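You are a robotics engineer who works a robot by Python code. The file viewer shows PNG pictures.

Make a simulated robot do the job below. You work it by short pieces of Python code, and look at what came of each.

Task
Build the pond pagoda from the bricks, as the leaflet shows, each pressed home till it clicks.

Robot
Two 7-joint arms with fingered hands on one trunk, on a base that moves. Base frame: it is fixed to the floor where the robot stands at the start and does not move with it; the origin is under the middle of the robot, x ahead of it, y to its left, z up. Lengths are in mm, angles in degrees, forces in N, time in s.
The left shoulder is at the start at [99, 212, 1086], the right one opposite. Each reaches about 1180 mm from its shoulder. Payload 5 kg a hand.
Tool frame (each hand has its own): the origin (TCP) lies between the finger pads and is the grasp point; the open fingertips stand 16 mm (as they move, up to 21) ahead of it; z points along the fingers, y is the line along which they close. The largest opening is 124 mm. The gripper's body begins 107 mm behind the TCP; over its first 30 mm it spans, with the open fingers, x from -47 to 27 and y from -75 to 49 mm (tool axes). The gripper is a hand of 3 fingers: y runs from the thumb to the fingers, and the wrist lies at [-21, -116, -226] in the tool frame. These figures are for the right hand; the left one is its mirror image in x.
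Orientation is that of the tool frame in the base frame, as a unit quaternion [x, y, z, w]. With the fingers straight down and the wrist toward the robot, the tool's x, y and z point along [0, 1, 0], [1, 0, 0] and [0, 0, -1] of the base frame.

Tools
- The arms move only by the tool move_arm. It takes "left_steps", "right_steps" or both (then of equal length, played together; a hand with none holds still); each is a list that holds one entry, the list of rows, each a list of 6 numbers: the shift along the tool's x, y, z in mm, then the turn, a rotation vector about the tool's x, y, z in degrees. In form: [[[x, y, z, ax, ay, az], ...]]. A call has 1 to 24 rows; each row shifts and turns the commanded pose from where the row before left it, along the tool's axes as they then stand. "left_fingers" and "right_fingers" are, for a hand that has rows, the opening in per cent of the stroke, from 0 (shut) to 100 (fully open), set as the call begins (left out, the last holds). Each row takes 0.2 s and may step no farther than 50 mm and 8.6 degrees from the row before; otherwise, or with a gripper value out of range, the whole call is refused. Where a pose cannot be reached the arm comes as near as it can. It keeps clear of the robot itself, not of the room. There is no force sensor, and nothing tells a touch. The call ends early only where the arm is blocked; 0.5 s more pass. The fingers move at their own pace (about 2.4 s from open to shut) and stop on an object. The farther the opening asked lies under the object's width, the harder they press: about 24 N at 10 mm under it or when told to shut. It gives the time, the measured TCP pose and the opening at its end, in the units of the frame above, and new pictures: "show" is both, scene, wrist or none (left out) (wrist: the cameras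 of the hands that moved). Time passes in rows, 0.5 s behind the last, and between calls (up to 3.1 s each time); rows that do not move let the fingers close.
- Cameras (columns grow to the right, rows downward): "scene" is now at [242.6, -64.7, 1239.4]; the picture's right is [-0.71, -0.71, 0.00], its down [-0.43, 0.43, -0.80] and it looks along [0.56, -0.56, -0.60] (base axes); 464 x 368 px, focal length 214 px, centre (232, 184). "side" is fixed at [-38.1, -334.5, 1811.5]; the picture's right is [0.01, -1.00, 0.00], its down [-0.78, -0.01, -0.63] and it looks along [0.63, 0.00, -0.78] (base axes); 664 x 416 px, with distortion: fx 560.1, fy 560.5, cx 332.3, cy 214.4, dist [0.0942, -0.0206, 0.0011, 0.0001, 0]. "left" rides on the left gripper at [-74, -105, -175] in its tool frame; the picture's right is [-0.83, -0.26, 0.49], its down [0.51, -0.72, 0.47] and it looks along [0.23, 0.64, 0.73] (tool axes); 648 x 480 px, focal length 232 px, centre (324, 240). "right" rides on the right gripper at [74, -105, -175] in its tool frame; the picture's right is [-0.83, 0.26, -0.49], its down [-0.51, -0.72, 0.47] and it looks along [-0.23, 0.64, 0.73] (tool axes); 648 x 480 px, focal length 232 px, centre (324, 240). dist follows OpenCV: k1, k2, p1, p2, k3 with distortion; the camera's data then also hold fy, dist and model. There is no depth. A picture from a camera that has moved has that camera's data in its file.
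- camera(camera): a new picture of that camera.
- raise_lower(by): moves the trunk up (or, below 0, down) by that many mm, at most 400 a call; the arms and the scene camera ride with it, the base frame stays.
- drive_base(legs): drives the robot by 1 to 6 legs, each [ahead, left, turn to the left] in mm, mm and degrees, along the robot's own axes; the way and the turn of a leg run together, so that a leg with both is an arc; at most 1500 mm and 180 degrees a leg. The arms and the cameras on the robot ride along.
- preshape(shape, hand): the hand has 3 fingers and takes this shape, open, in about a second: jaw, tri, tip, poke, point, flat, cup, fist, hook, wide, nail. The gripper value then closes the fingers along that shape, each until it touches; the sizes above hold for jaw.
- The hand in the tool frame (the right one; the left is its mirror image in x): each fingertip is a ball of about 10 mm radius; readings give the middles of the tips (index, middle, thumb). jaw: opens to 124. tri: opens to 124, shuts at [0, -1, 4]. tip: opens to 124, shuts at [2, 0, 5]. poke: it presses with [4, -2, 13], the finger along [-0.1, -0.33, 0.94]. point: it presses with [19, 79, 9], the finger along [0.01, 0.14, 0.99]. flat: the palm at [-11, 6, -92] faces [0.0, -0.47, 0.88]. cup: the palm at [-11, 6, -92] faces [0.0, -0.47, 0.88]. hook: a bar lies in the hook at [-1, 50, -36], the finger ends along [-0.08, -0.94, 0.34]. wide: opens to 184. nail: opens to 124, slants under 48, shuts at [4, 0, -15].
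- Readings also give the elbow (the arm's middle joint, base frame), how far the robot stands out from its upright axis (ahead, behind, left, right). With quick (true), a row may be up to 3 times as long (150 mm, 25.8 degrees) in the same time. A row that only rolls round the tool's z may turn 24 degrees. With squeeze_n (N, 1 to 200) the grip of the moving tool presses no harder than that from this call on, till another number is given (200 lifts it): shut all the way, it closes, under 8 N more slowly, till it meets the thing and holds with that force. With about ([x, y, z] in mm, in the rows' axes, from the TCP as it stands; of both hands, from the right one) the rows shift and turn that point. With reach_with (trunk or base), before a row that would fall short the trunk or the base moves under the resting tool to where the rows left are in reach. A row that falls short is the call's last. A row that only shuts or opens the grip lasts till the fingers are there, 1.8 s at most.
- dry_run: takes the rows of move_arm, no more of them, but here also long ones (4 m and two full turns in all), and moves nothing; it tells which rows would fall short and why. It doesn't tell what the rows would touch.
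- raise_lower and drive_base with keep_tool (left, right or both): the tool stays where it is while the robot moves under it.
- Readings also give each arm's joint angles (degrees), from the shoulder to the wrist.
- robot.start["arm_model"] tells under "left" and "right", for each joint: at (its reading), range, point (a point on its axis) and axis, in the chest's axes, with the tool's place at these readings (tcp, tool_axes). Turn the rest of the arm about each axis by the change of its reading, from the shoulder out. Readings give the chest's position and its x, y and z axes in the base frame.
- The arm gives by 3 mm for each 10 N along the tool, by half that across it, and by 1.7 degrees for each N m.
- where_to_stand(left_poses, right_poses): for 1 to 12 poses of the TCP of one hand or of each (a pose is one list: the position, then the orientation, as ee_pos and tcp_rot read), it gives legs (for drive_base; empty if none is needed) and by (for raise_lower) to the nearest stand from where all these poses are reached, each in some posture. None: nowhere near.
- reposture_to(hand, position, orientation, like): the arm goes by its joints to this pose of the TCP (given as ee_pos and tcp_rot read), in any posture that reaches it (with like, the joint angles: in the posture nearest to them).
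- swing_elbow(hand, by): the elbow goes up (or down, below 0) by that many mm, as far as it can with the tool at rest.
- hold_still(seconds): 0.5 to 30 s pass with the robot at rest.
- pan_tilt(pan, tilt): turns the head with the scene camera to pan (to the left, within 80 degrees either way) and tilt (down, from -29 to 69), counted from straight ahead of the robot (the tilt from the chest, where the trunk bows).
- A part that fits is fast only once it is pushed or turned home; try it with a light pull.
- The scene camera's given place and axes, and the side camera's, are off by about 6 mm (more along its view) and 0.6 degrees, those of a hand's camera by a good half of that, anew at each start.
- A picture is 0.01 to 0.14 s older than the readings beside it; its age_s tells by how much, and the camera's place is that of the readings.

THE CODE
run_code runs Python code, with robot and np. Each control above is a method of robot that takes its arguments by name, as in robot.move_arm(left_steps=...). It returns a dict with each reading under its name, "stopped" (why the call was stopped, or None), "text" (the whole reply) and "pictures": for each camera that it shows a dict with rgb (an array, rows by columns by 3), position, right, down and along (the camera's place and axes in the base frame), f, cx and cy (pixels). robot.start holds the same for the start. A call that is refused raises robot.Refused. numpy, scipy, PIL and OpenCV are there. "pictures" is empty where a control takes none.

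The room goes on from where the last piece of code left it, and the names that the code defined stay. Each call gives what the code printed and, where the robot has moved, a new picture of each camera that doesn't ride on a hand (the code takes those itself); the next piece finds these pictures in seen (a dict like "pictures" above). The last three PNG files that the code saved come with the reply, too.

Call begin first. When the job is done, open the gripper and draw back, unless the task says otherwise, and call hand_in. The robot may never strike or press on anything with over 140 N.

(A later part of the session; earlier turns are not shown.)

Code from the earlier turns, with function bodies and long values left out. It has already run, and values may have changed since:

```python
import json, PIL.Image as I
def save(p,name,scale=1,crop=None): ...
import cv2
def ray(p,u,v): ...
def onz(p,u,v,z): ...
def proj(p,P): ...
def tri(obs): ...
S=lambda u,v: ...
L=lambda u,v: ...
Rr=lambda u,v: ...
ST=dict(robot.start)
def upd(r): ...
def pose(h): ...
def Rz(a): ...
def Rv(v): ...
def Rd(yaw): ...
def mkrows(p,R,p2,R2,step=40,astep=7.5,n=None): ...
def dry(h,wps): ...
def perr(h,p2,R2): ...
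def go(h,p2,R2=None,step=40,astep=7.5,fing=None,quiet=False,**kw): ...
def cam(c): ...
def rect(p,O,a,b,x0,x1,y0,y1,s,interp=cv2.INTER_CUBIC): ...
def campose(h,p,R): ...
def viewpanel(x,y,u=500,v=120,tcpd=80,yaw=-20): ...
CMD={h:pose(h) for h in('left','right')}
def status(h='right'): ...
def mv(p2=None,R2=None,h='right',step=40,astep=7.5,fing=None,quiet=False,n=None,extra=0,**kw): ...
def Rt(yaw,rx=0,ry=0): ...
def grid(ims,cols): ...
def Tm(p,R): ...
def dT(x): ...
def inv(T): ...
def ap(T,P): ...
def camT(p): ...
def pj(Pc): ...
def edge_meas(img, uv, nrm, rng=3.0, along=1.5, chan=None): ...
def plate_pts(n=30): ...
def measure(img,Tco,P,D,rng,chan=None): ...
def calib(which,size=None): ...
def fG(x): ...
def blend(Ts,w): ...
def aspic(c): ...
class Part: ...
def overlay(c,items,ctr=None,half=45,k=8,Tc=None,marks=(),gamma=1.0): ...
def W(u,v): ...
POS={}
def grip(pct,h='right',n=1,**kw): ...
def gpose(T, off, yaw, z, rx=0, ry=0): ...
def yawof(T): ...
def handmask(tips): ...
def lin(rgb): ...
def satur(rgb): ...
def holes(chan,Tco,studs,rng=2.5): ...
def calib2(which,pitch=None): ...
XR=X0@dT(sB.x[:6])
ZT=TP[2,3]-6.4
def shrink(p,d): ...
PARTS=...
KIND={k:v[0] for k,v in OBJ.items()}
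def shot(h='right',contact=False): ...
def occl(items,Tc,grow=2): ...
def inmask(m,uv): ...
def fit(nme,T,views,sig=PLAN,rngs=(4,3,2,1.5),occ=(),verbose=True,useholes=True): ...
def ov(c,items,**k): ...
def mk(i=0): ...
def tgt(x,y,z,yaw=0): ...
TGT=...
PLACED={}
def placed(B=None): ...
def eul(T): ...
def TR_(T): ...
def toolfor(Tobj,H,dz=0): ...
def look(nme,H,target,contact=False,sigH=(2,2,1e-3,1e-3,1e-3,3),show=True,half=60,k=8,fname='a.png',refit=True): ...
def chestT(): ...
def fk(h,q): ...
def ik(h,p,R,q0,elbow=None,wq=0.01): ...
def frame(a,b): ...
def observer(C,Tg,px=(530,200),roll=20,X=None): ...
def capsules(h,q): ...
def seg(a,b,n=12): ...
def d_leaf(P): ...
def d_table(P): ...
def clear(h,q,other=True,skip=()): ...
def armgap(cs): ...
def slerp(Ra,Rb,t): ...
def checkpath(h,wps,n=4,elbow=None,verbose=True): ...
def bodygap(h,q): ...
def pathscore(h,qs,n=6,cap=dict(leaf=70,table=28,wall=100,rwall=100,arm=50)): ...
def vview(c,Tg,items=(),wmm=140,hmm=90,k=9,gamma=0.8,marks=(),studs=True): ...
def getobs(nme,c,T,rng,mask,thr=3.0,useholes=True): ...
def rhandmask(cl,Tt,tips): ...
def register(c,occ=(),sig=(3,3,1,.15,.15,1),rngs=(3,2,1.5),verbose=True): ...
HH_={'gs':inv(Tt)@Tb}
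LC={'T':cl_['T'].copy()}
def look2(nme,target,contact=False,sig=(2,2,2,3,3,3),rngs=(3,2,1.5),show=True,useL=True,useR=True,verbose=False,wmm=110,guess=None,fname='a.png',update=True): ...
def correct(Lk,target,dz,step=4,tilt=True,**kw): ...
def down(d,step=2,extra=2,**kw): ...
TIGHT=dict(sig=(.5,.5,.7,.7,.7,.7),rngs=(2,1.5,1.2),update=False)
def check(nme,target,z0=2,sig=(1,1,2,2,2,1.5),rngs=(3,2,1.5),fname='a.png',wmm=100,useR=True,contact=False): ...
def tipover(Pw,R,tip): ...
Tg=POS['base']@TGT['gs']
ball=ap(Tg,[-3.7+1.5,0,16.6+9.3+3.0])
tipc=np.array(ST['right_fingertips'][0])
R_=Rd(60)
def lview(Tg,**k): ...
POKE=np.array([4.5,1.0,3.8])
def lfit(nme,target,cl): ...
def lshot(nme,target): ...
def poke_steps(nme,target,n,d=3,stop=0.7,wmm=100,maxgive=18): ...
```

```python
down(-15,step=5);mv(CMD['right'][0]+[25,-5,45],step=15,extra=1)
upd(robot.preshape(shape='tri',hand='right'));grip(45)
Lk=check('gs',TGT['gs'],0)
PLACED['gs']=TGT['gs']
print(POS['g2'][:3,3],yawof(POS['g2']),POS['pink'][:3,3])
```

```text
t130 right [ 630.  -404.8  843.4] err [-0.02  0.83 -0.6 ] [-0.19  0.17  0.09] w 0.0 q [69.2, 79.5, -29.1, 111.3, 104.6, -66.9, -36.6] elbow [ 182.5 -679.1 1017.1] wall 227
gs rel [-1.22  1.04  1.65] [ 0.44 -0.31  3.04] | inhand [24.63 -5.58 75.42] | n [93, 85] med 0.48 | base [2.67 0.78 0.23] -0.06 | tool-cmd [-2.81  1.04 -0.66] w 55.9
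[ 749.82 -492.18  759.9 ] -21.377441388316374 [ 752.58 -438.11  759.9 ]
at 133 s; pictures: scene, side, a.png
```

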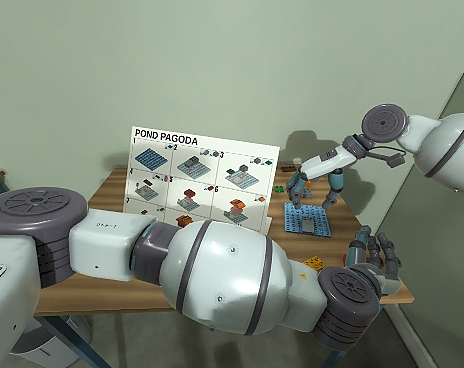

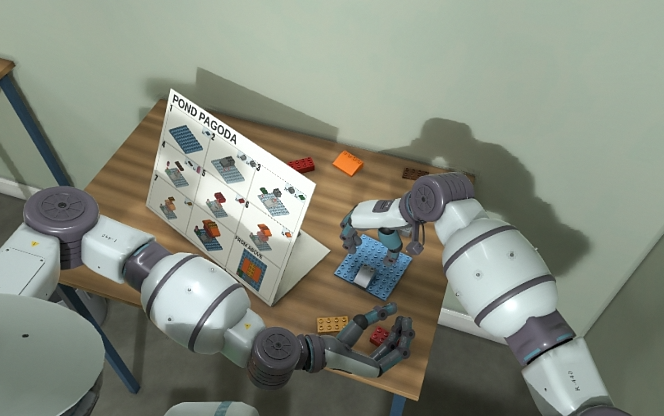

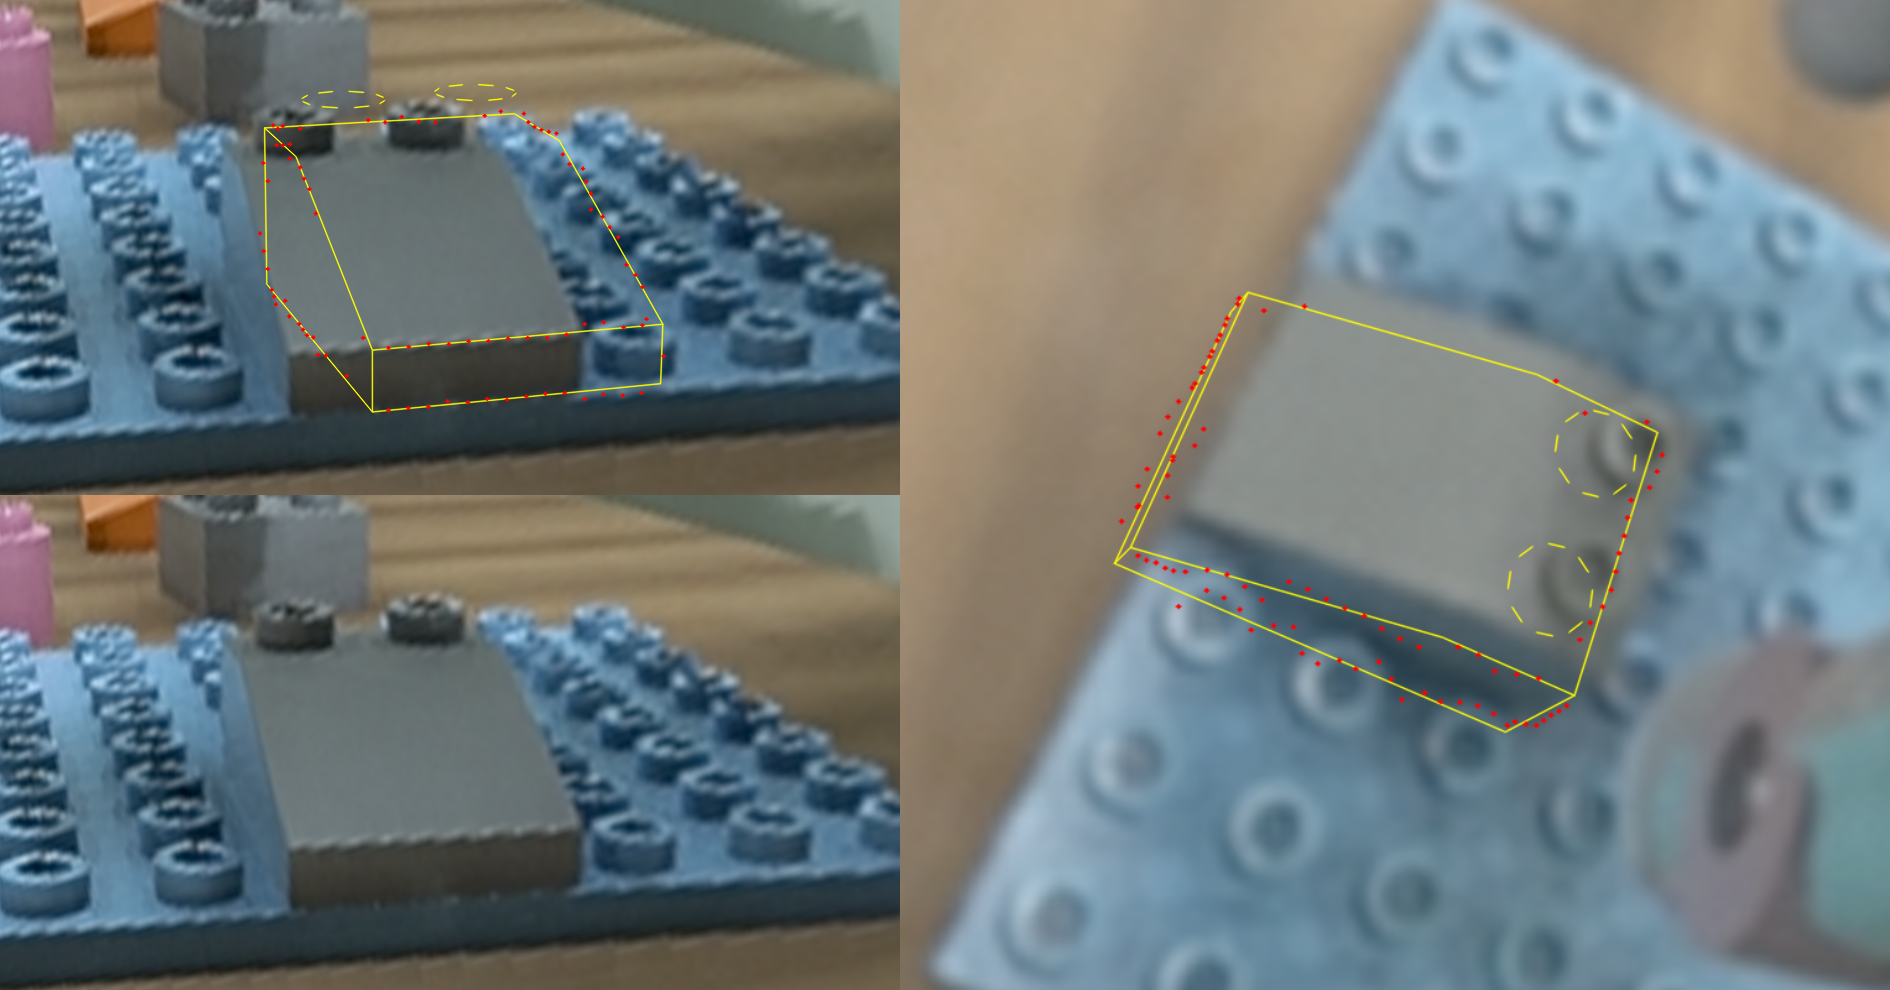

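```python
def relocate(c=None,R=25,A=9,occ=(),verbose=True):
    c=shot() if c is None else c
    Tc=c.get('T0',c['T']);B0=POS['base'];l=c['img'];blue=((l[...,2]-l[...,0])/(l.sum(2)+6)).astype('float32')
    ok=(c['mask']&occl(list(occ)+placed(),Tc,grow=8)).astype('float32');ok[:,400:]=0
    val=(np.clip(blue,-0.08,0.08)*ok).astype('float32');g=np.arange(-64-R-12,64+R+12.1,1.0);X,Y=np.meshgrid(g,g);best=None
    tg=np.arange(-76,76.1,1.0);tm=np.where(np.maximum(*np.abs(np.meshgrid(tg,tg)))<=64,1.,-1.).astype('float32')
    for a in np.arange(-A,A+.1,1.0):
        T=B0@Tm((0,0,0),Rz(a));uv=pj(ap(inv(Tc)@T,np.stack([X,Y,0*X+6.4],-1))).astype('float32')
        cc=cv2.matchTemplate(cv2.remap(val,uv[...,0],uv[...,1],cv2.INTER_LINEAR),tm,cv2.TM_CCORR);j,i=np.unravel_index(cc.argmax(),cc.shape)
        if best is None or cc[j,i]>best[0]: best=(cc[j,i],T@Tm((i-R,j-R,0),np.eye(3)))
    POS['base']=best[1];d=dict(c);d['T']=Tc
    B=fit('base',best[1],[d],sig=(5,5,1,.15,.15,3),rngs=(4,3,2,1.5),occ=list(occ)+placed(),verbose=verbose)
    B[2,3]=ZT;B[:3,:3]=Rz(yawof(B));POS['base']=B;D=inv(B0)@B
    if verbose: print('base moved',D[:3,3],round(yawof(D),2),'now',B[:3,3],round(yawof(B),2))
    return c
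BASE0=POS['base'].copy()
c=relocate()
def lrefresh(occ=()):
    cl=shot('left');cl['T']=LC['T'].copy();cl['mask']=rhandmask(cl,Tm(*pose('right')),np.array(ST['right_fingertips']))
    register(cl,occ,sig=(1.5,1.5,1,.15,.15,.3),rngs=(4,3,2,1.5));LC['T']=cl['T'].copy();return cl
cl=lrefresh()
del PLACED['gs'];Lk=check('gs',TGT['gs'],0);PLACED['gs']=TGT['gs']
I.fromarray(ov(c,[('base',POS['base'],(0,255,255))],half=110,k=4)).save('b.png')
```

```text
fit base edges 70 holes 29 med 0.08 dx [-0.03 -0.31  0.98  0.02  0.04 -0.57] -> [ 646.53 -416.19  760.88] [  0.02   0.04 -31.05]
base moved [5.97 6.69 0.  ] -0.57 now [ 646.53 -416.19  759.9 ] -31.05
  fit base edges 66 holes 12 med 0.20 dx [ 0.1  -0.77 -0.12  0.13  0.02 -0.16] -> [ 646.21 -416.9   759.78] [  0.13   0.02 -31.21]
gs rel [0.25 0.03 0.29] [-0.34 -0.36  0.7 ] | inhand [19.81 -0.35 75.99] | n [109, 111] med 0.29 | base [-0.    0.    0.99] 0.00 | tool-cmd [-0.13  0.44 -1.43] w 55.9
at 133 s; pictures: a.png, b.png
```

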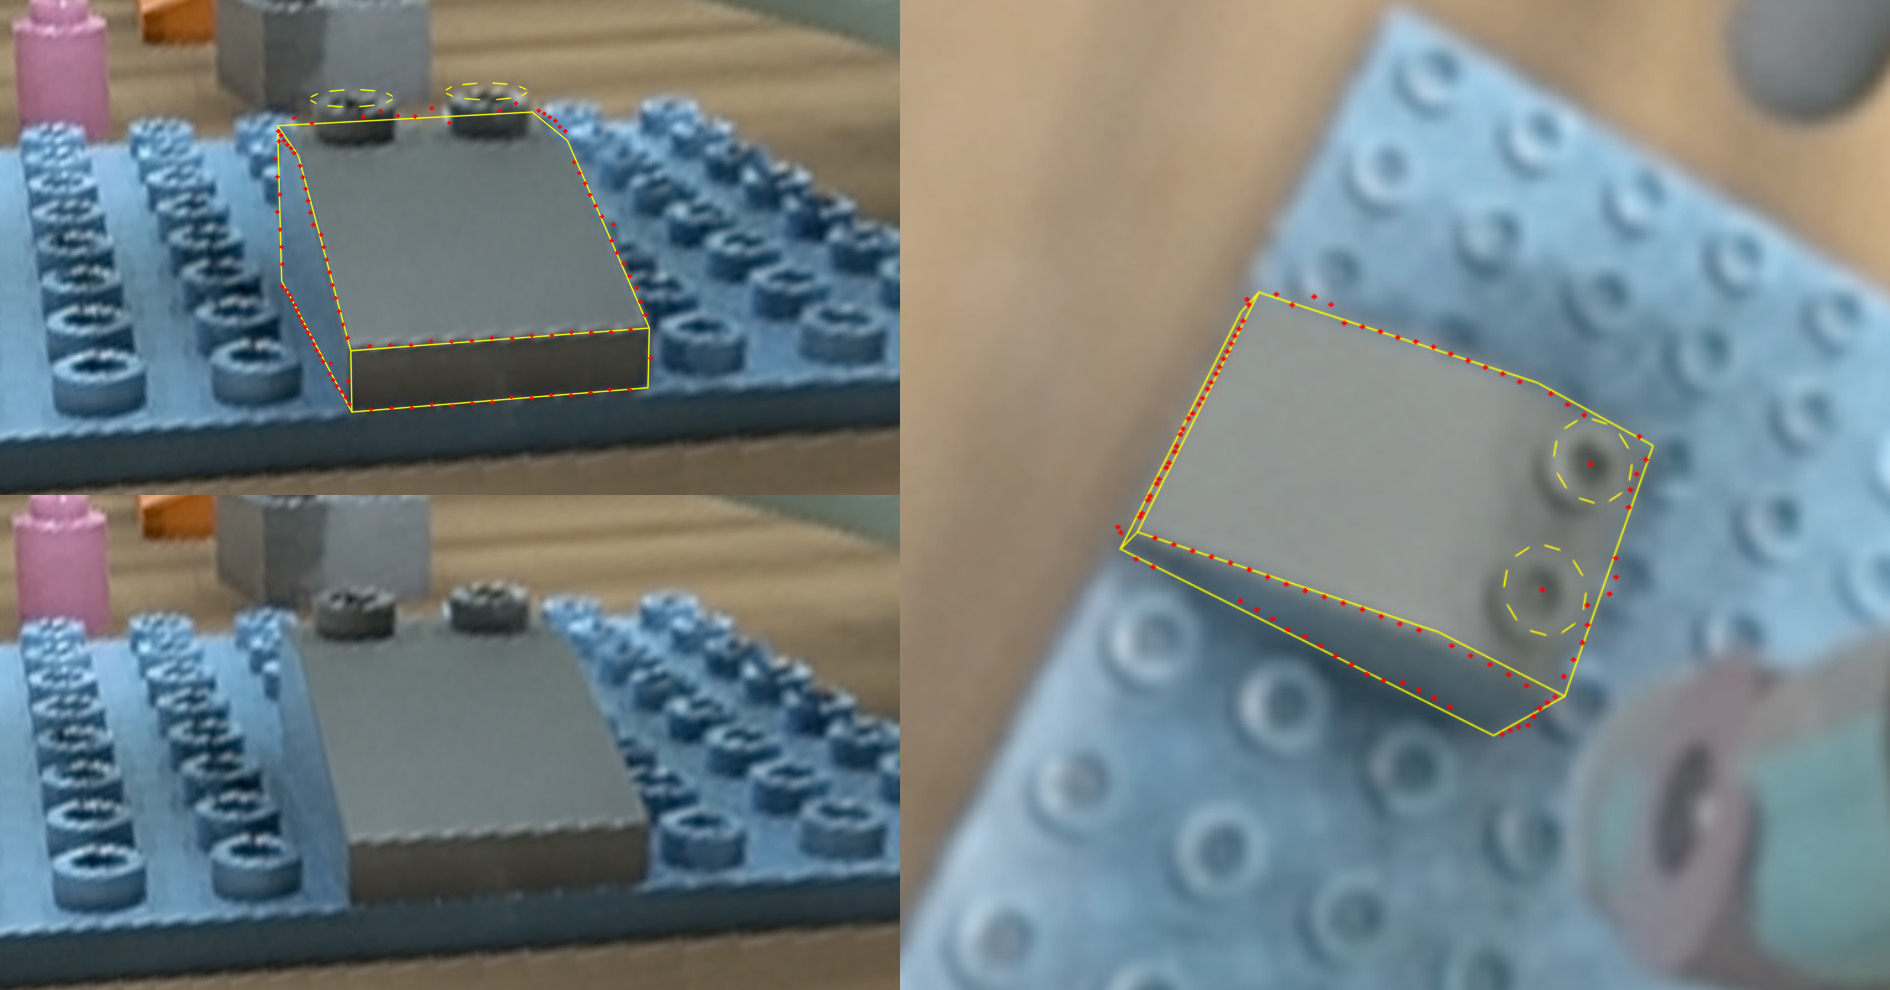

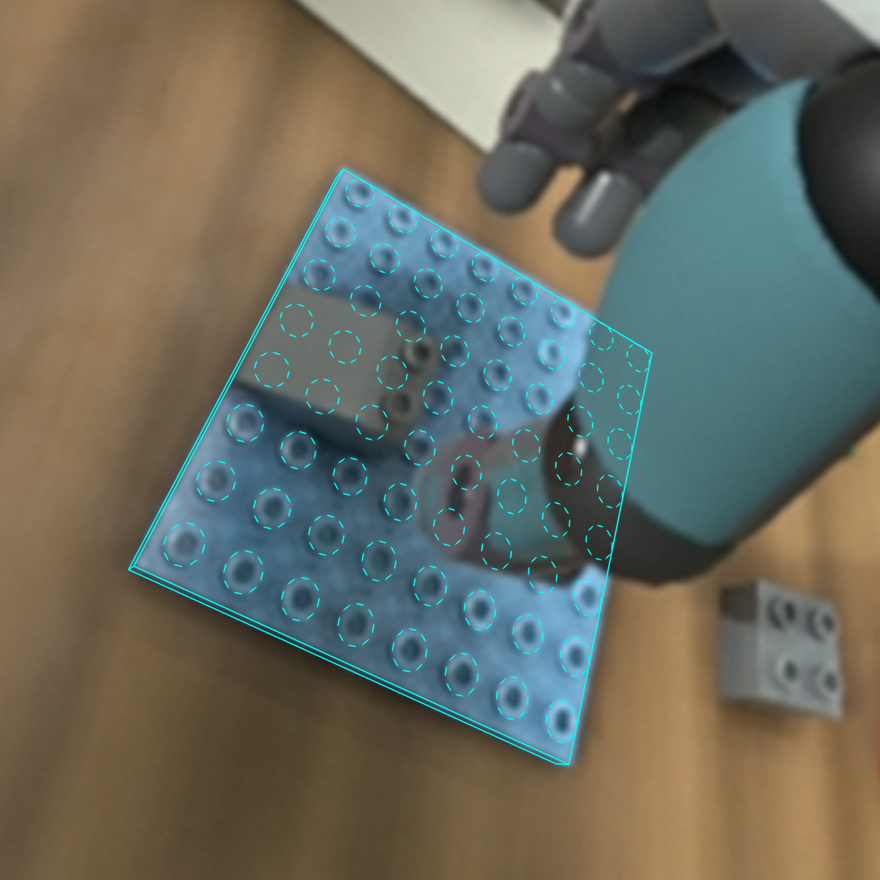

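```python
def safe(p2,R2,h='right',minc=12,n=5):
    p,R=CMD[h];q=np.array(ST[h+'_joint angles']);worst={};el=np.array(ST[h+'_elbow'])
    for t in np.linspace(0,1,n+1)[1:]:
        q,e,pts=ik(h,p+(np.array(p2)-p)*t,slerp(R,R2,t),q)
        for k,v in clear(h,q).items():
            if k not in worst or v<worst[k]: worst[k]=v
        if e>1: worst['ik']=(-e,'ik')
    if min(v[0] for v in worst.values())<minc: raise RuntimeError(f'tight: {worst}')
    return worst
def smv(p2,R2=None,h='right',minc=12,**k):
    R2=CMD[h][1] if R2 is None else R2
    w=safe(p2,R2,h,minc);k.setdefault('step',30);k.setdefault('astep',6);mv(p2,R2,h=h,quiet=True,**k)
    print(h,np.array(ST[h+'_ee_pos']),'elbow',ST[h+'_elbow'],'err',perr(h,*CMD[h])[0],{k:v for k,v in clear(h,ST[h+'_joint angles']).items() if v[0]<90})
def locate(nme,rngs=(4,3,2,1.5),show='a.png'):
    c=shot();T=fit(nme,POS[nme],[c],rngs=rngs,occ=placed());POS[nme]=T;print('  in tool',(inv(Tm(*c['best']))@T)[:3,3])
    if show: I.fromarray(ov(c,[(nme,T)],marks=mk(),gamma=0.8,half=60,k=7)).save(show)
    return c
p_,R_=gpose(POS['g2'],(0,0),0,20)
r=upd(robot.swing_elbow(hand='right',by=60));status()
smv([700,-470,860],Rd(30))
smv(p_+[5,-25,50],R_,fing=36,extra=1)
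locate('g2')
p_,R_=gpose(POS['g2'],(0,0),0,20)
smv(p_+[0,0,30],R_);smv(p_,R_,step=10,extra=1)
c=locate('g2',rngs=(2,1.5),show='b.png')
```

```text
t136 right [ 629.9 -404.8  843.1] err [-0.12  0.83 -0.9 ] [-0.05  0.25 -0.13] w 55.8 q [107.7, 84.1, -72.6, 111.3, 110.3, -59.7, -39.1] elbow [ 181.9 -686.  1070.2] wall 220
right [ 700.7 -469.7  859.5] elbow [189.2, -682.5, 1075.5] err [ 0.7  0.3 -0.5] {}
right [ 755.3 -518.6  829.9] elbow [233.3, -673.1, 1061.9] err [ 0.48 -1.42 -0.  ] {}
  fit g2 edges 102 holes 4 med 0.29 dx [ 0.33 -0.19  0.    0.   -0.   -0.58] -> [ 750.06 -492.48  759.9 ] [  0.    -0.   -21.96]
  in tool [ 21.65 -13.95  69.84]
right [ 750.1 -493.2  811.2] elbow [239.6, -667.2, 1052.1] err [ 0.04 -0.72  1.3 ] {'leaf': (73, 'cam'), 'arm': (81, 'bulge')}
right [ 749.3 -493.6  781.3] elbow [241.7, -667.5, 1046.2] err [-0.76 -1.12  1.4 ] {'leaf': (86, 'cam'), 'table': (69, 'palm'), 'arm': (62, 'bulge')}
  fit g2 edges 75 holes 4 med 0.16 dx [-1.39  0.53  0.    0.   -0.   -0.09] -> [ 748.97 -491.47  759.9 ] [  0.    -0.   -22.05]
  in tool [ 0.96 -1.62 20.61]
at 141 s; pictures: scene, side, a.png, b.png
```

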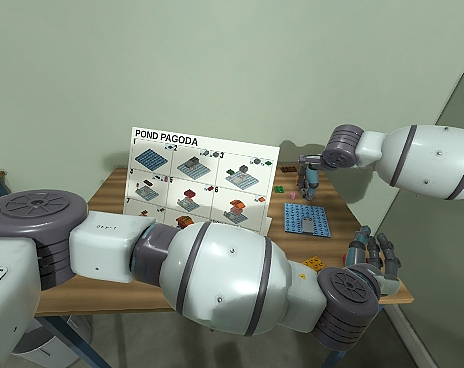

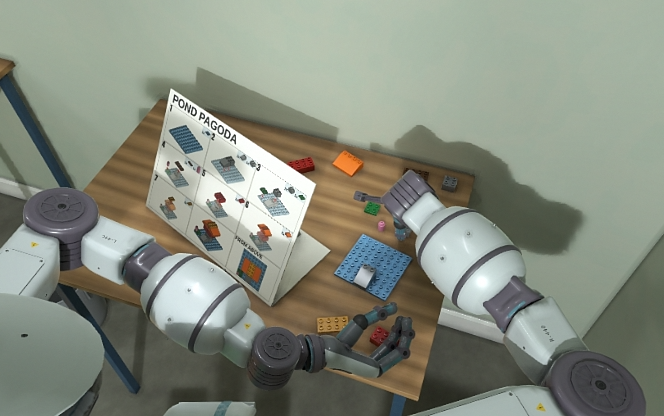

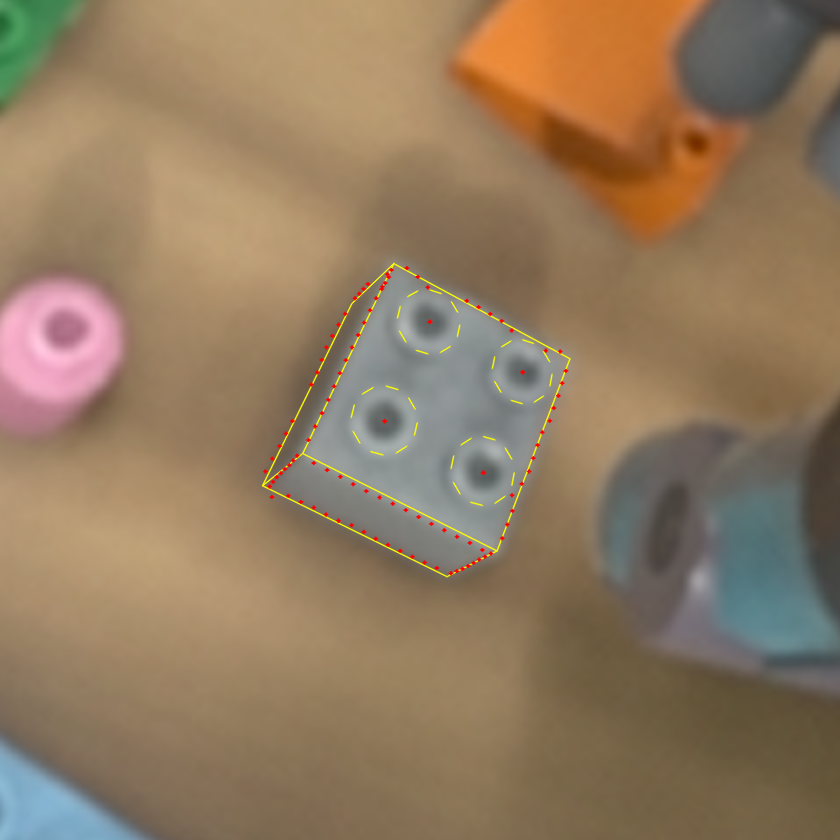

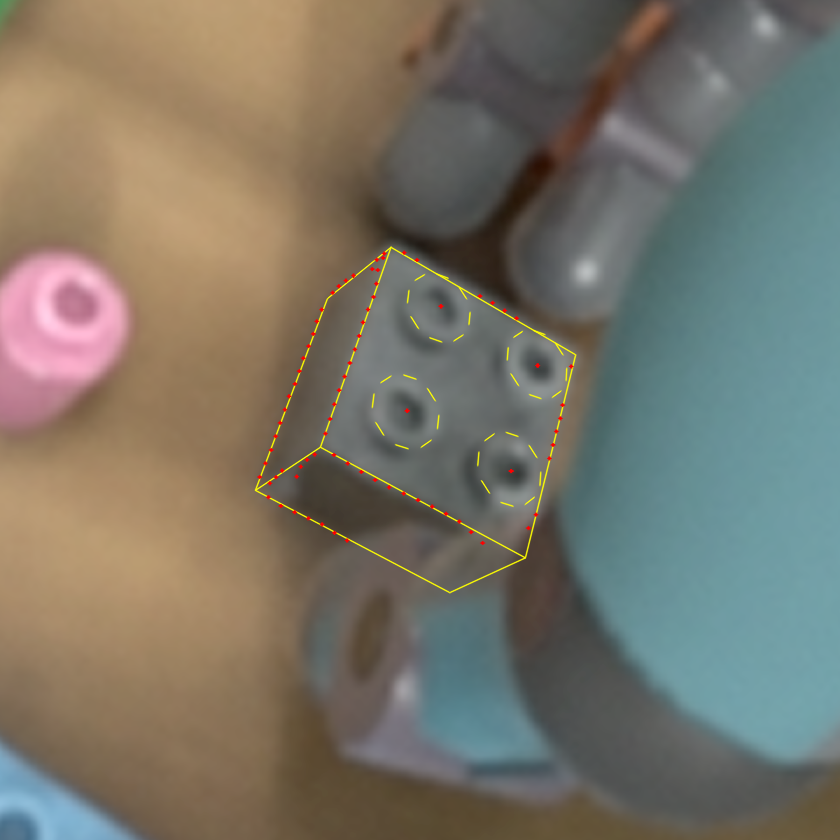

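```python
def pick(nme,sq=24,lift=25):
    c0=shot();H=inv(Tm(*c0['best']))@POS[nme]
    grip(0,n=3,squeeze_n=sq);print('w',ST['right_width'],ST['right_fingertips'])
    c1=shot();T1=fit(nme,Tm(*c1['best'])@H,[c1],rngs=(3,2,1.5));m1=mk();H1=inv(Tm(*c1['best']))@T1
    mv(CMD['right'][0]+[0,0,lift],step=8,extra=1,quiet=True)
    c2=shot();T2=fit(nme,Tm(*c2['best'])@H1,[c2],rngs=(3,2,1.5));H2=inv(Tm(*c2['best']))@T2;print('H',H1[:3,3],H2[:3,3],'w',ST['right_width'])
    I.fromarray(np.hstack([ov(c1,[(nme,T1)],half=50,k=8,marks=m1,gamma=0.8),ov(c2,[(nme,T2)],half=50,k=8,marks=mk(),gamma=0.8)])).save('p.png')
    HH_[nme]=H2
def resym(nme,yaw_want,target):
    # choose the symmetric relabelling of the held part that puts the hand nearest yaw_want
    part=PARTS[KIND[nme]];opts=(0,90,180,270) if part.nx==part.ny else ((0,180) if part.kind=='box' else (0,))
    f=lambda a:abs((yawof(POS['base']@target@inv(HH_[nme]@Tm((0,0,0),Rz(a))))-90-yaw_want+180)%360-180)
    a=min(opts,key=f);HH_[nme]=HH_[nme]@Tm((0,0,0),Rz(a));return f(a)
p,R=CMD['right'];mv(p+R@[0.7,-1.2,0.5],quiet=True)
pick('g2')
print(resym('g2',59,TGT['g2']))
smv(CMD['right'][0]+[0,0,50])
p_,R_=toolfor(POS['base']@TGT['g2'],HH_['g2'])
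smv(p_+[0,0,65],R_);smv(p_+[0,0,28],R_,step=15,extra=3)
Lk=look2('g2',TGT['g2'],sig=(1.5,1.5,1.5,2,2,2))
```

```text
w 27.0 [[12.4, 21.7, 4.8], [-13.2, 21.3, 3.8], [0.5, -23.7, 2.9]]
  fit g2 edges 44 holes 1 med 0.21 dx [ 0.38 -0.44  0.    0.    0.   -1.25] -> [ 749.24 -491.97  759.98] [  0.01   0.01 -23.25]
  fit g2 edges 44 holes 1 med 0.17 dx [-0.07 -0.21 -0.   -0.    0.   -0.24] -> [ 748.84 -492.19  784.73] [  0.     0.01 -23.47]
H [-0.45  0.02 19.21] [-0.66 -0.06 19.21] w 26.7
91.43530930556051
right [ 749.2 -492.1  853.4] elbow [239.5, -668.6, 1063.0] err [-0.01 -0.72 -1.  ] {'leaf': (69, 'cam')}
right [ 645.7 -415.8  849.3] elbow [191.0, -680.7, 1070.1] err [-0.26  0.   -1.21] {'leaf': (84, 'palm')}
right [ 646.5 -416.8  813. ] elbow [193.7, -682.1, 1057.1] err [ 0.54 -1.   -0.51] {'leaf': (81, 'fing'), 'arm': (87, 'cam')}
g2 rel [ 0.39 -1.33 27.96] [-0.13  0.15  0.63] | inhand [-0.33 -0.9  18.13] | n [47, 45] med 0.23 | base [-0.44  0.13  0.95] 0.08 | tool-cmd [ 0.35 -0.76 -1.13] w 26.4
at 150 s; pictures: scene, side, p.png, a.png
```

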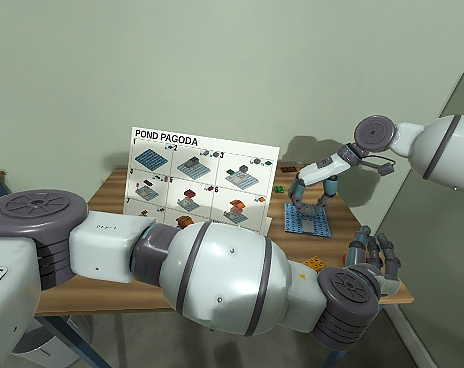

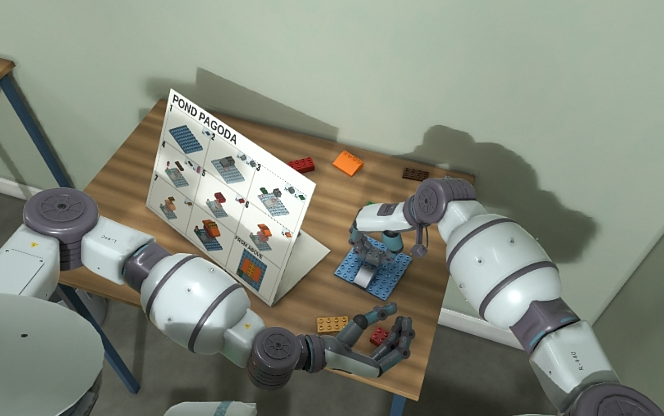

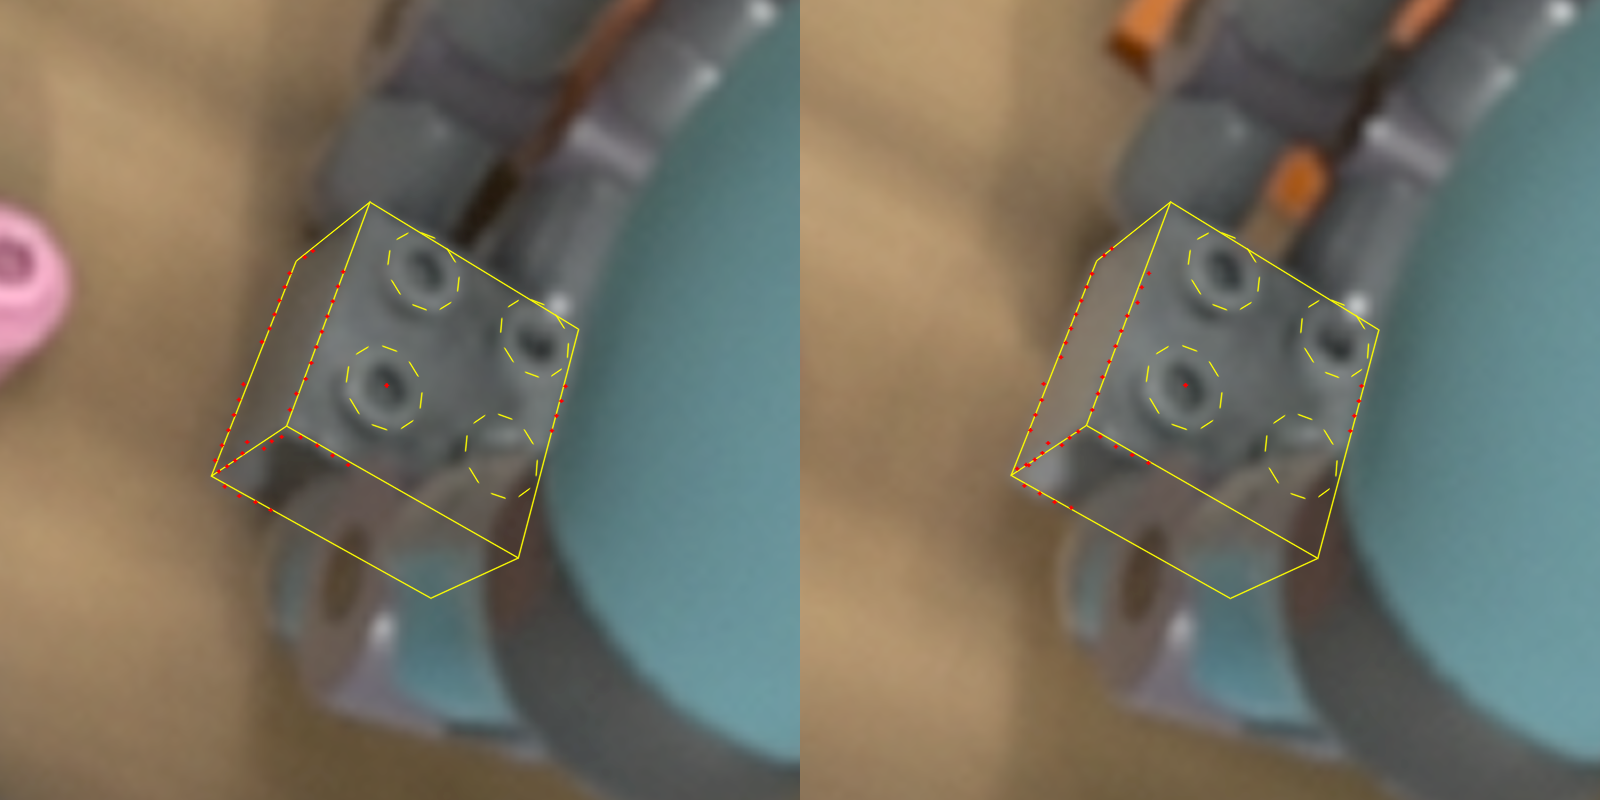

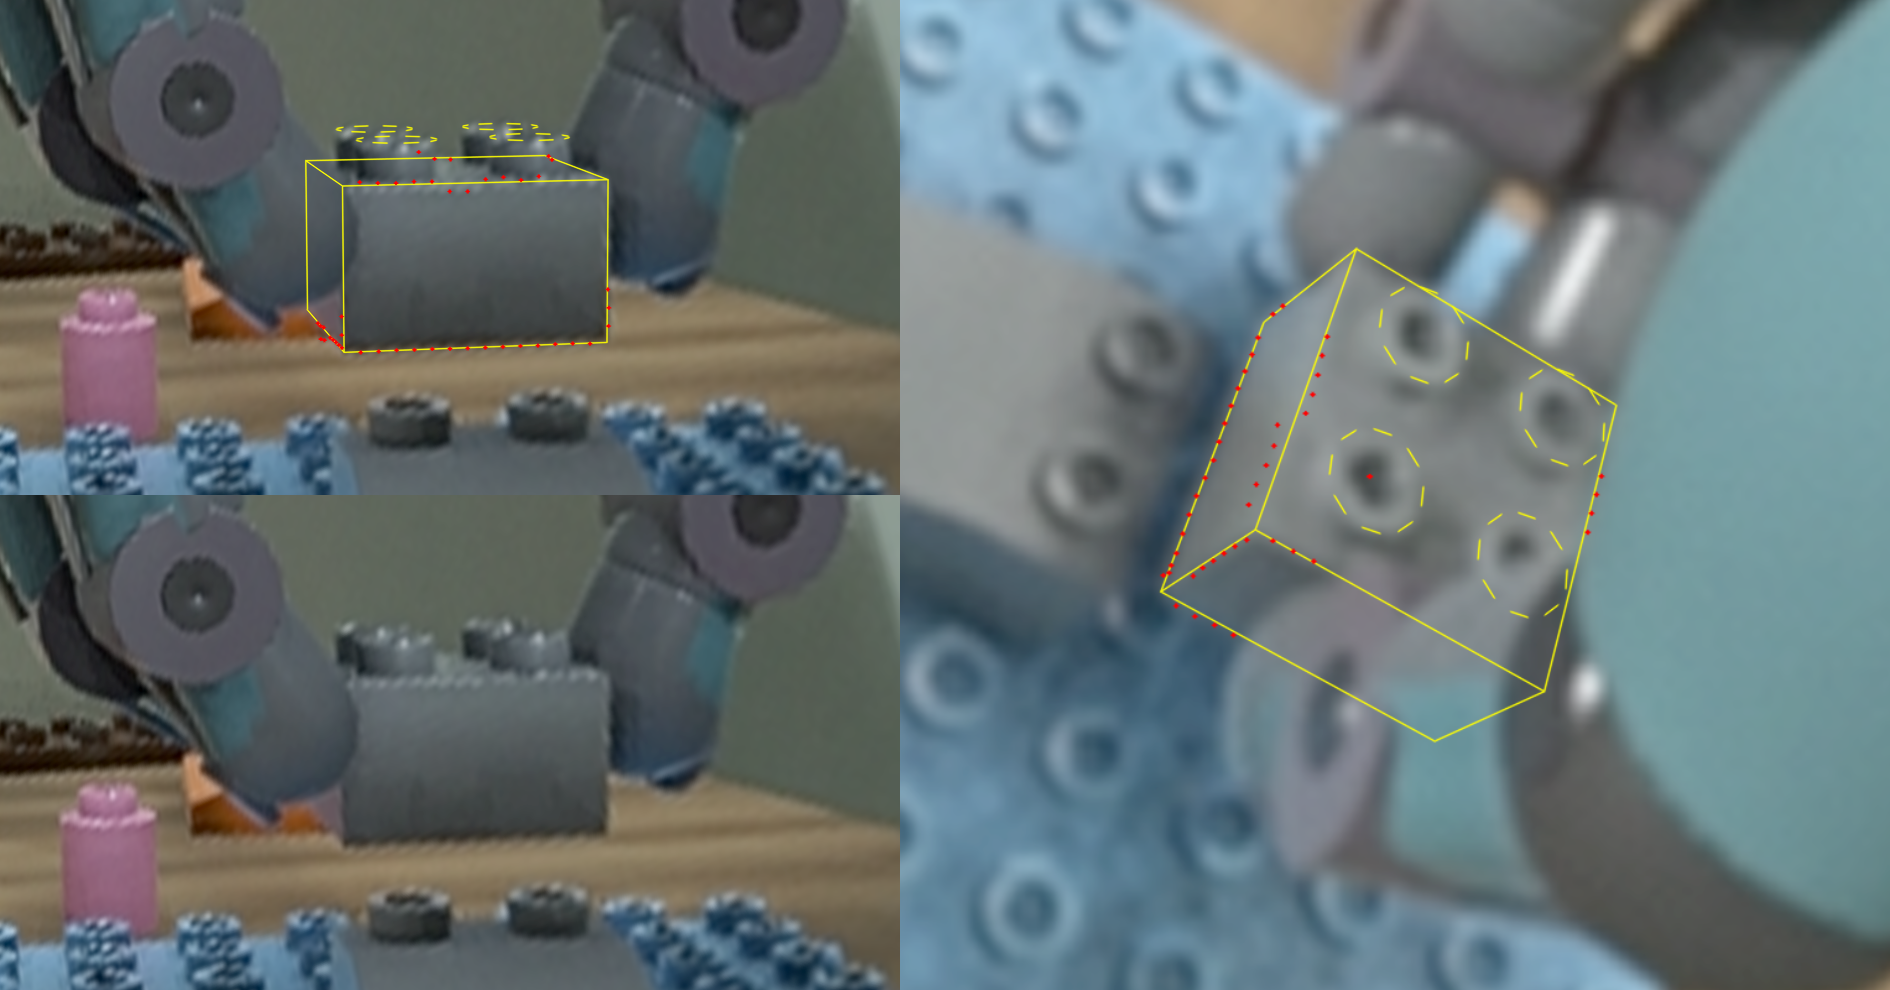

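```python
ZT=760.8
for k in POS: POS[k][2,3]=ZT
LC['T'][2,3]+=0.9
def where(nme,target,contact=False):
    c=shot(contact=contact);B=register(c,[(nme,Tm(*c['best'])@HH_[nme])],verbose=False);Tt=c['T']@inv(XR);Tb=Tt@HH_[nme];E=inv(POS['base']@target)@Tb
    print(f"  {nme} rel {E[:3,3]} {eul(E)} n {len(fit.r)} med {np.median(np.abs(fit.r)):.2f} base {(inv(POS['base'])@B)[:3,3]} give {pose('right')[0][2]-CMD['right'][0][2]:.1f}")
    return dict(c=c,Tb=Tb,Tt=Tt,E=E,B=B)
def servo(nme,target,dz,off=(0,0),tol=0.25,n=3,tilt=True):
    tg=target@Tm((off[0],off[1],0),np.eye(3));Lk=where(nme,tg)
    for i in range(n):
        E=Lk['E']
        if np.abs(E[:2,3]).max()<tol and abs(E[2,3]-dz)<0.5 and abs(eul(E)[2])<0.4: break
        correct(Lk,tg,dz,tilt=tilt and i==0);Lk=where(nme,tg)
    return Lk
servo('g2',TGT['g2'],21,off=(1.5,0),tol=0.4,n=2)
servo('g2',TGT['g2'],6,off=(1.2,0),tol=0.4,n=1)
servo('g2',TGT['g2'],5.5,off=(0.2,0))
for i in range(3):
    down(1.5);Lk=where('g2',TGT['g2'],contact=True)
Lk=look2('g2',TGT['g2'],contact=True,**TIGHT)
```

```text
g2 rel [-1.09 -1.3  27.85] [-0.13  0.14  0.62] n 113 med 0.10 base [-0.46  0.09  0.16] give -0.5
  g2 rel [-0.66 -0.1  20.91] [-0.05  0.09  0.15] n 111 med 0.10 base [-0.16  0.46 -0.09] give -1.3
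  g2 rel [ 0.39  0.15 20.85] [-0.07  0.09  0.15] n 109 med 0.10 base [-0.35 -0.44  0.18] give -1.0
  g2 rel [ 0.69  0.15 20.86] [-0.08  0.09  0.14] n 109 med 0.11 base [-0.35 -0.44  0.17] give -1.0
  g2 rel [0.01 0.39 6.01] [-0.02  0.07  0.14] n 106 med 0.12 base [-0.68 -0.2  -0.11] give -1.9
  g2 rel [1.   0.39 6.  ] [-0.02  0.06  0.13] n 104 med 0.12 base [-0.68 -0.2  -0.1 ] give -1.9
  g2 rel [ 0.77 -0.61  6.16] [-0.04 -0.27 -0.43] n 104 med 0.10 base [-0.72 -0.11 -0.11] give 0.6
  g2 rel [-0.29  0.41  5.09] [-0.01 -0.27  0.11] n 104 med 0.09 base [-0.47 -0.23 -0.27] give -1.5
  g2 rel [-0.18  0.42  5.08] [-0.   -0.26  0.1 ] n 106 med 0.10 base [-0.36 -0.47 -0.  ] give -1.8
  g2 rel [0.09 0.45 3.96] [-0.1  -0.29  0.08] n 107 med 0.11 base [-1.47 -1.22 -0.74] give -1.4
  g2 rel [-0.02  0.12  3.41] [-0.06 -0.29  0.32] n 105 med 0.10 base [-1.58 -1.15 -0.88] give -0.4
  g2 rel [0.08 0.23 3.  ] [-0.06 -0.27  0.36] n 106 med 0.10 base [-1.47 -1.09 -0.35] give 1.6
g2 rel [0.06 0.31 3.1 ] [ 0.   -0.79 -0.13] | inhand [-0.32 -0.82 18.01] | n [26, 26] med 0.21 | base [-1.47 -1.1  -0.33] -0.11 | tool-cmd [ 0.68 -0.33  1.66] w 26.6
at 158 s; pictures: scene, side, a.png
```

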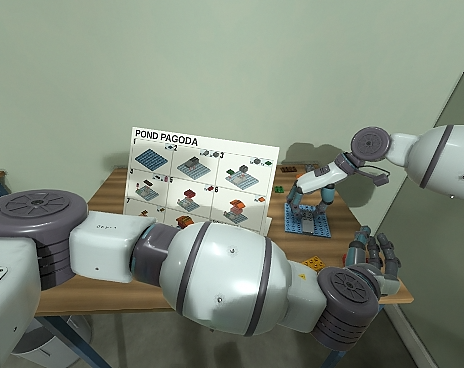

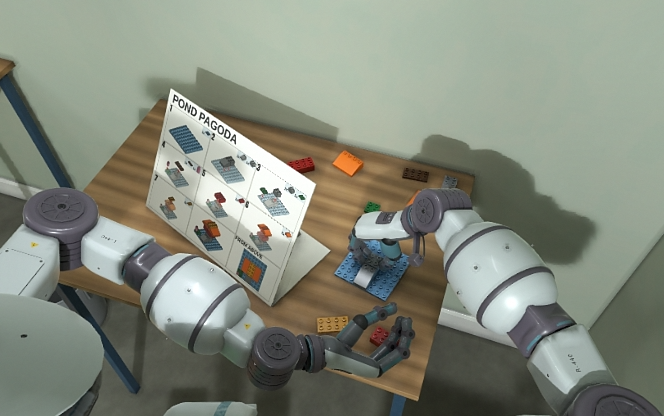

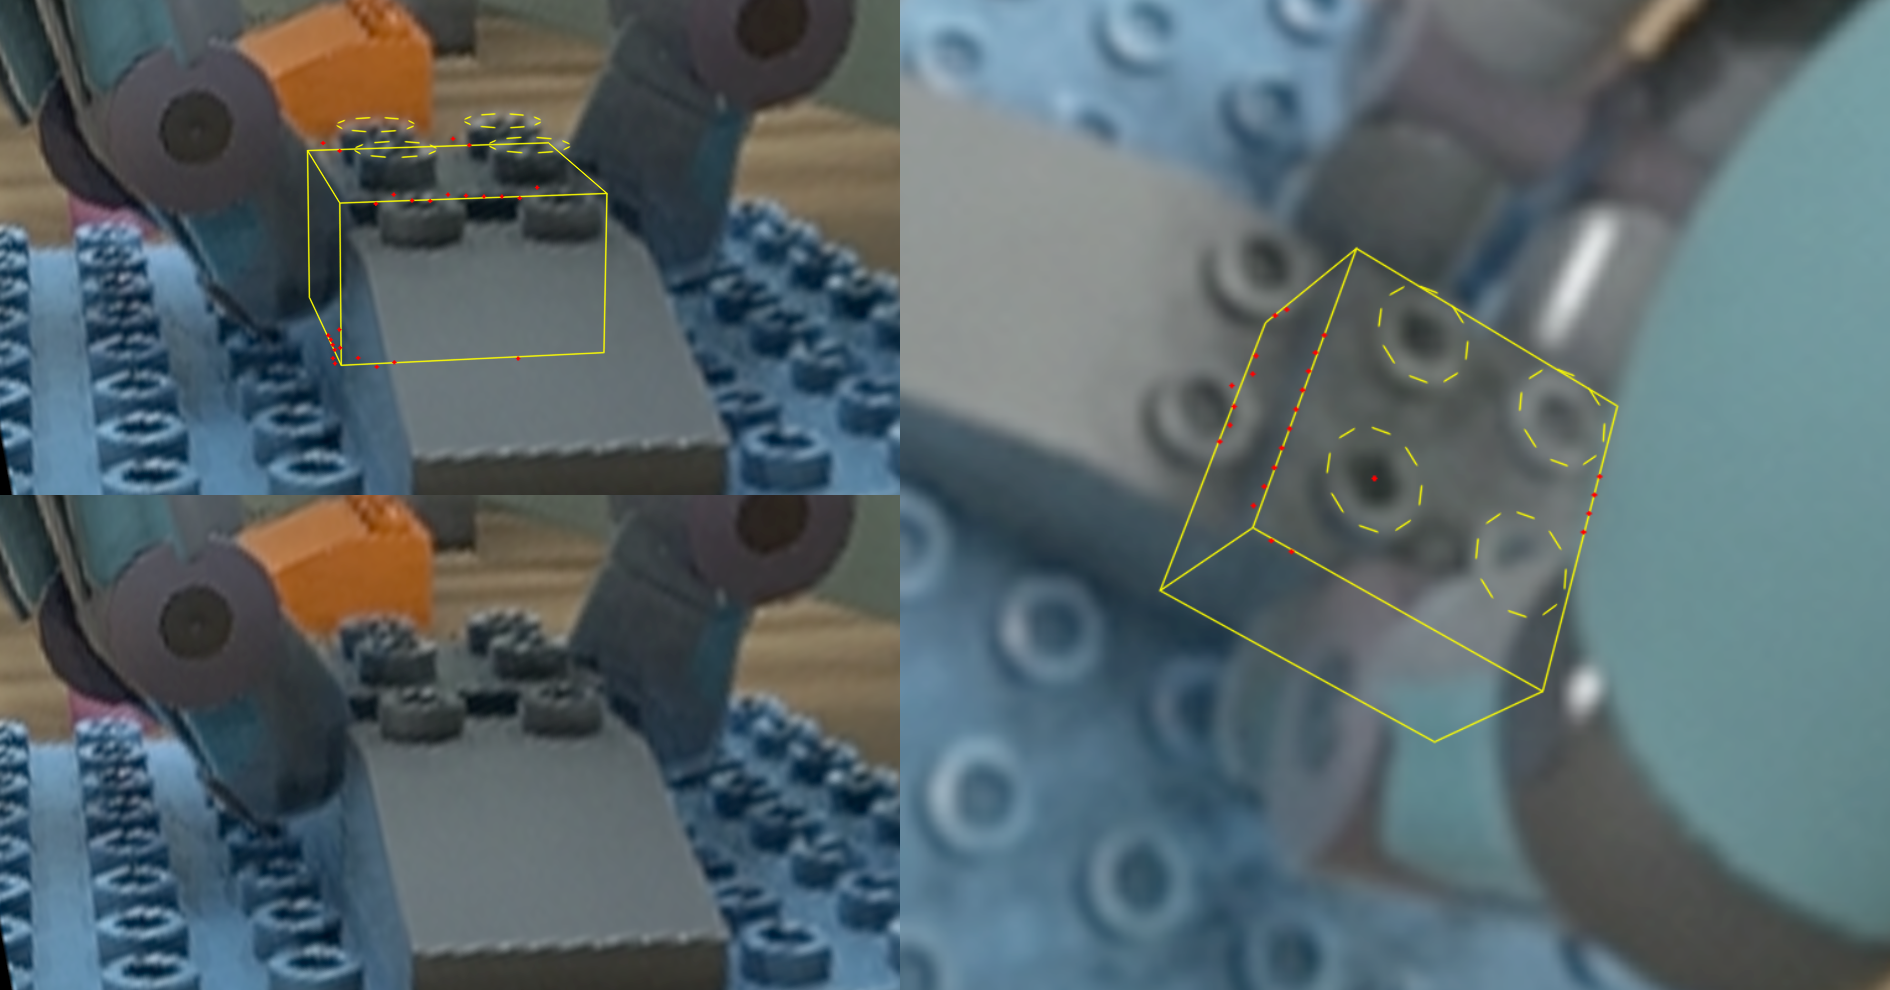

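```python
def release(pct=36,up=45,unload=1.5):
    down(-unload);grip(pct,n=2);mv(CMD['right'][0]+[0,0,12],step=4,quiet=True);mv(CMD['right'][0]+[0,0,up-12],step=15,quiet=True,extra=1)
def to_poke(nme,target,xy=(0,0),zball=12.0,yaw=59,z0=3,gap=3):
    upd(robot.preshape(shape='poke',hand='right'));upd(robot.hold_still(seconds=1))
    ball=ap(POS['base']@target,[xy[0],xy[1],PARTS[KIND[nme]].h+zball+z0]);R=Rd(yaw);p=tipover(ball,R,POKE)
    smv([p[0],p[1],max(p[2]+20,CMD['right'][0][2]-10)],R);mv(p+[0,0,gap],R,step=8,extra=2,quiet=True)
release()
c=relocate(occ=[('g2',POS['base']@TGT['g2'])]);cl=lrefresh([('g2',POS['base']@TGT['g2'])])
to_poke('g2',TGT['g2'])
poke_steps('g2',TGT['g2'],5,d=3,stop=-9,maxgive=10)
```

```text
fit base edges 68 holes 29 med 0.11 dx [ 0.36  0.75 -0.08  0.01  0.07 -0.24] -> [ 645.85 -416.07  760.72] [  0.01   0.07 -31.3 ]
base moved [-0.64 -0.25  0.  ] -0.24 now [ 645.85 -416.07  760.8 ] -31.3
  fit base edges 66 holes 8 med 0.21 dx [ 0.21 -0.12 -0.05  0.03  0.02  0.05] -> [ 645.97 -416.28  760.75] [  0.03   0.02 -31.25]
right [ 648.7 -421.   824.5] elbow [191.7, -680.4, 1060.5] err [-0.5  -1.75 -0.7 ] {'leaf': (86, 'fing')}
give [ 0.8  -0.45  0.  ] corners [2.94 3.14 3.13 3.33] tip [3.8, 0.5, 4.2]
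give [-0.3   0.05  1.1 ] corners [2.75 3.27 3.   3.52] tip [4.8, 0.0, 3.8]
give [-0.5   0.15  3.1 ] corners [2.77 2.69 2.77 2.69] tip [4.5, -1.5, 2.9]
give [0.3  0.55 4.2 ] corners [0.73 1.02 0.62 0.91] tip [4.9, 0.0, 2.6]
give [ 0.2  -0.25  5.  ] corners [1.05 1.09 1.17 1.21] tip [5.6, -7.2, -0.2]
at 172 s; pictures: scene, side, a.png
```

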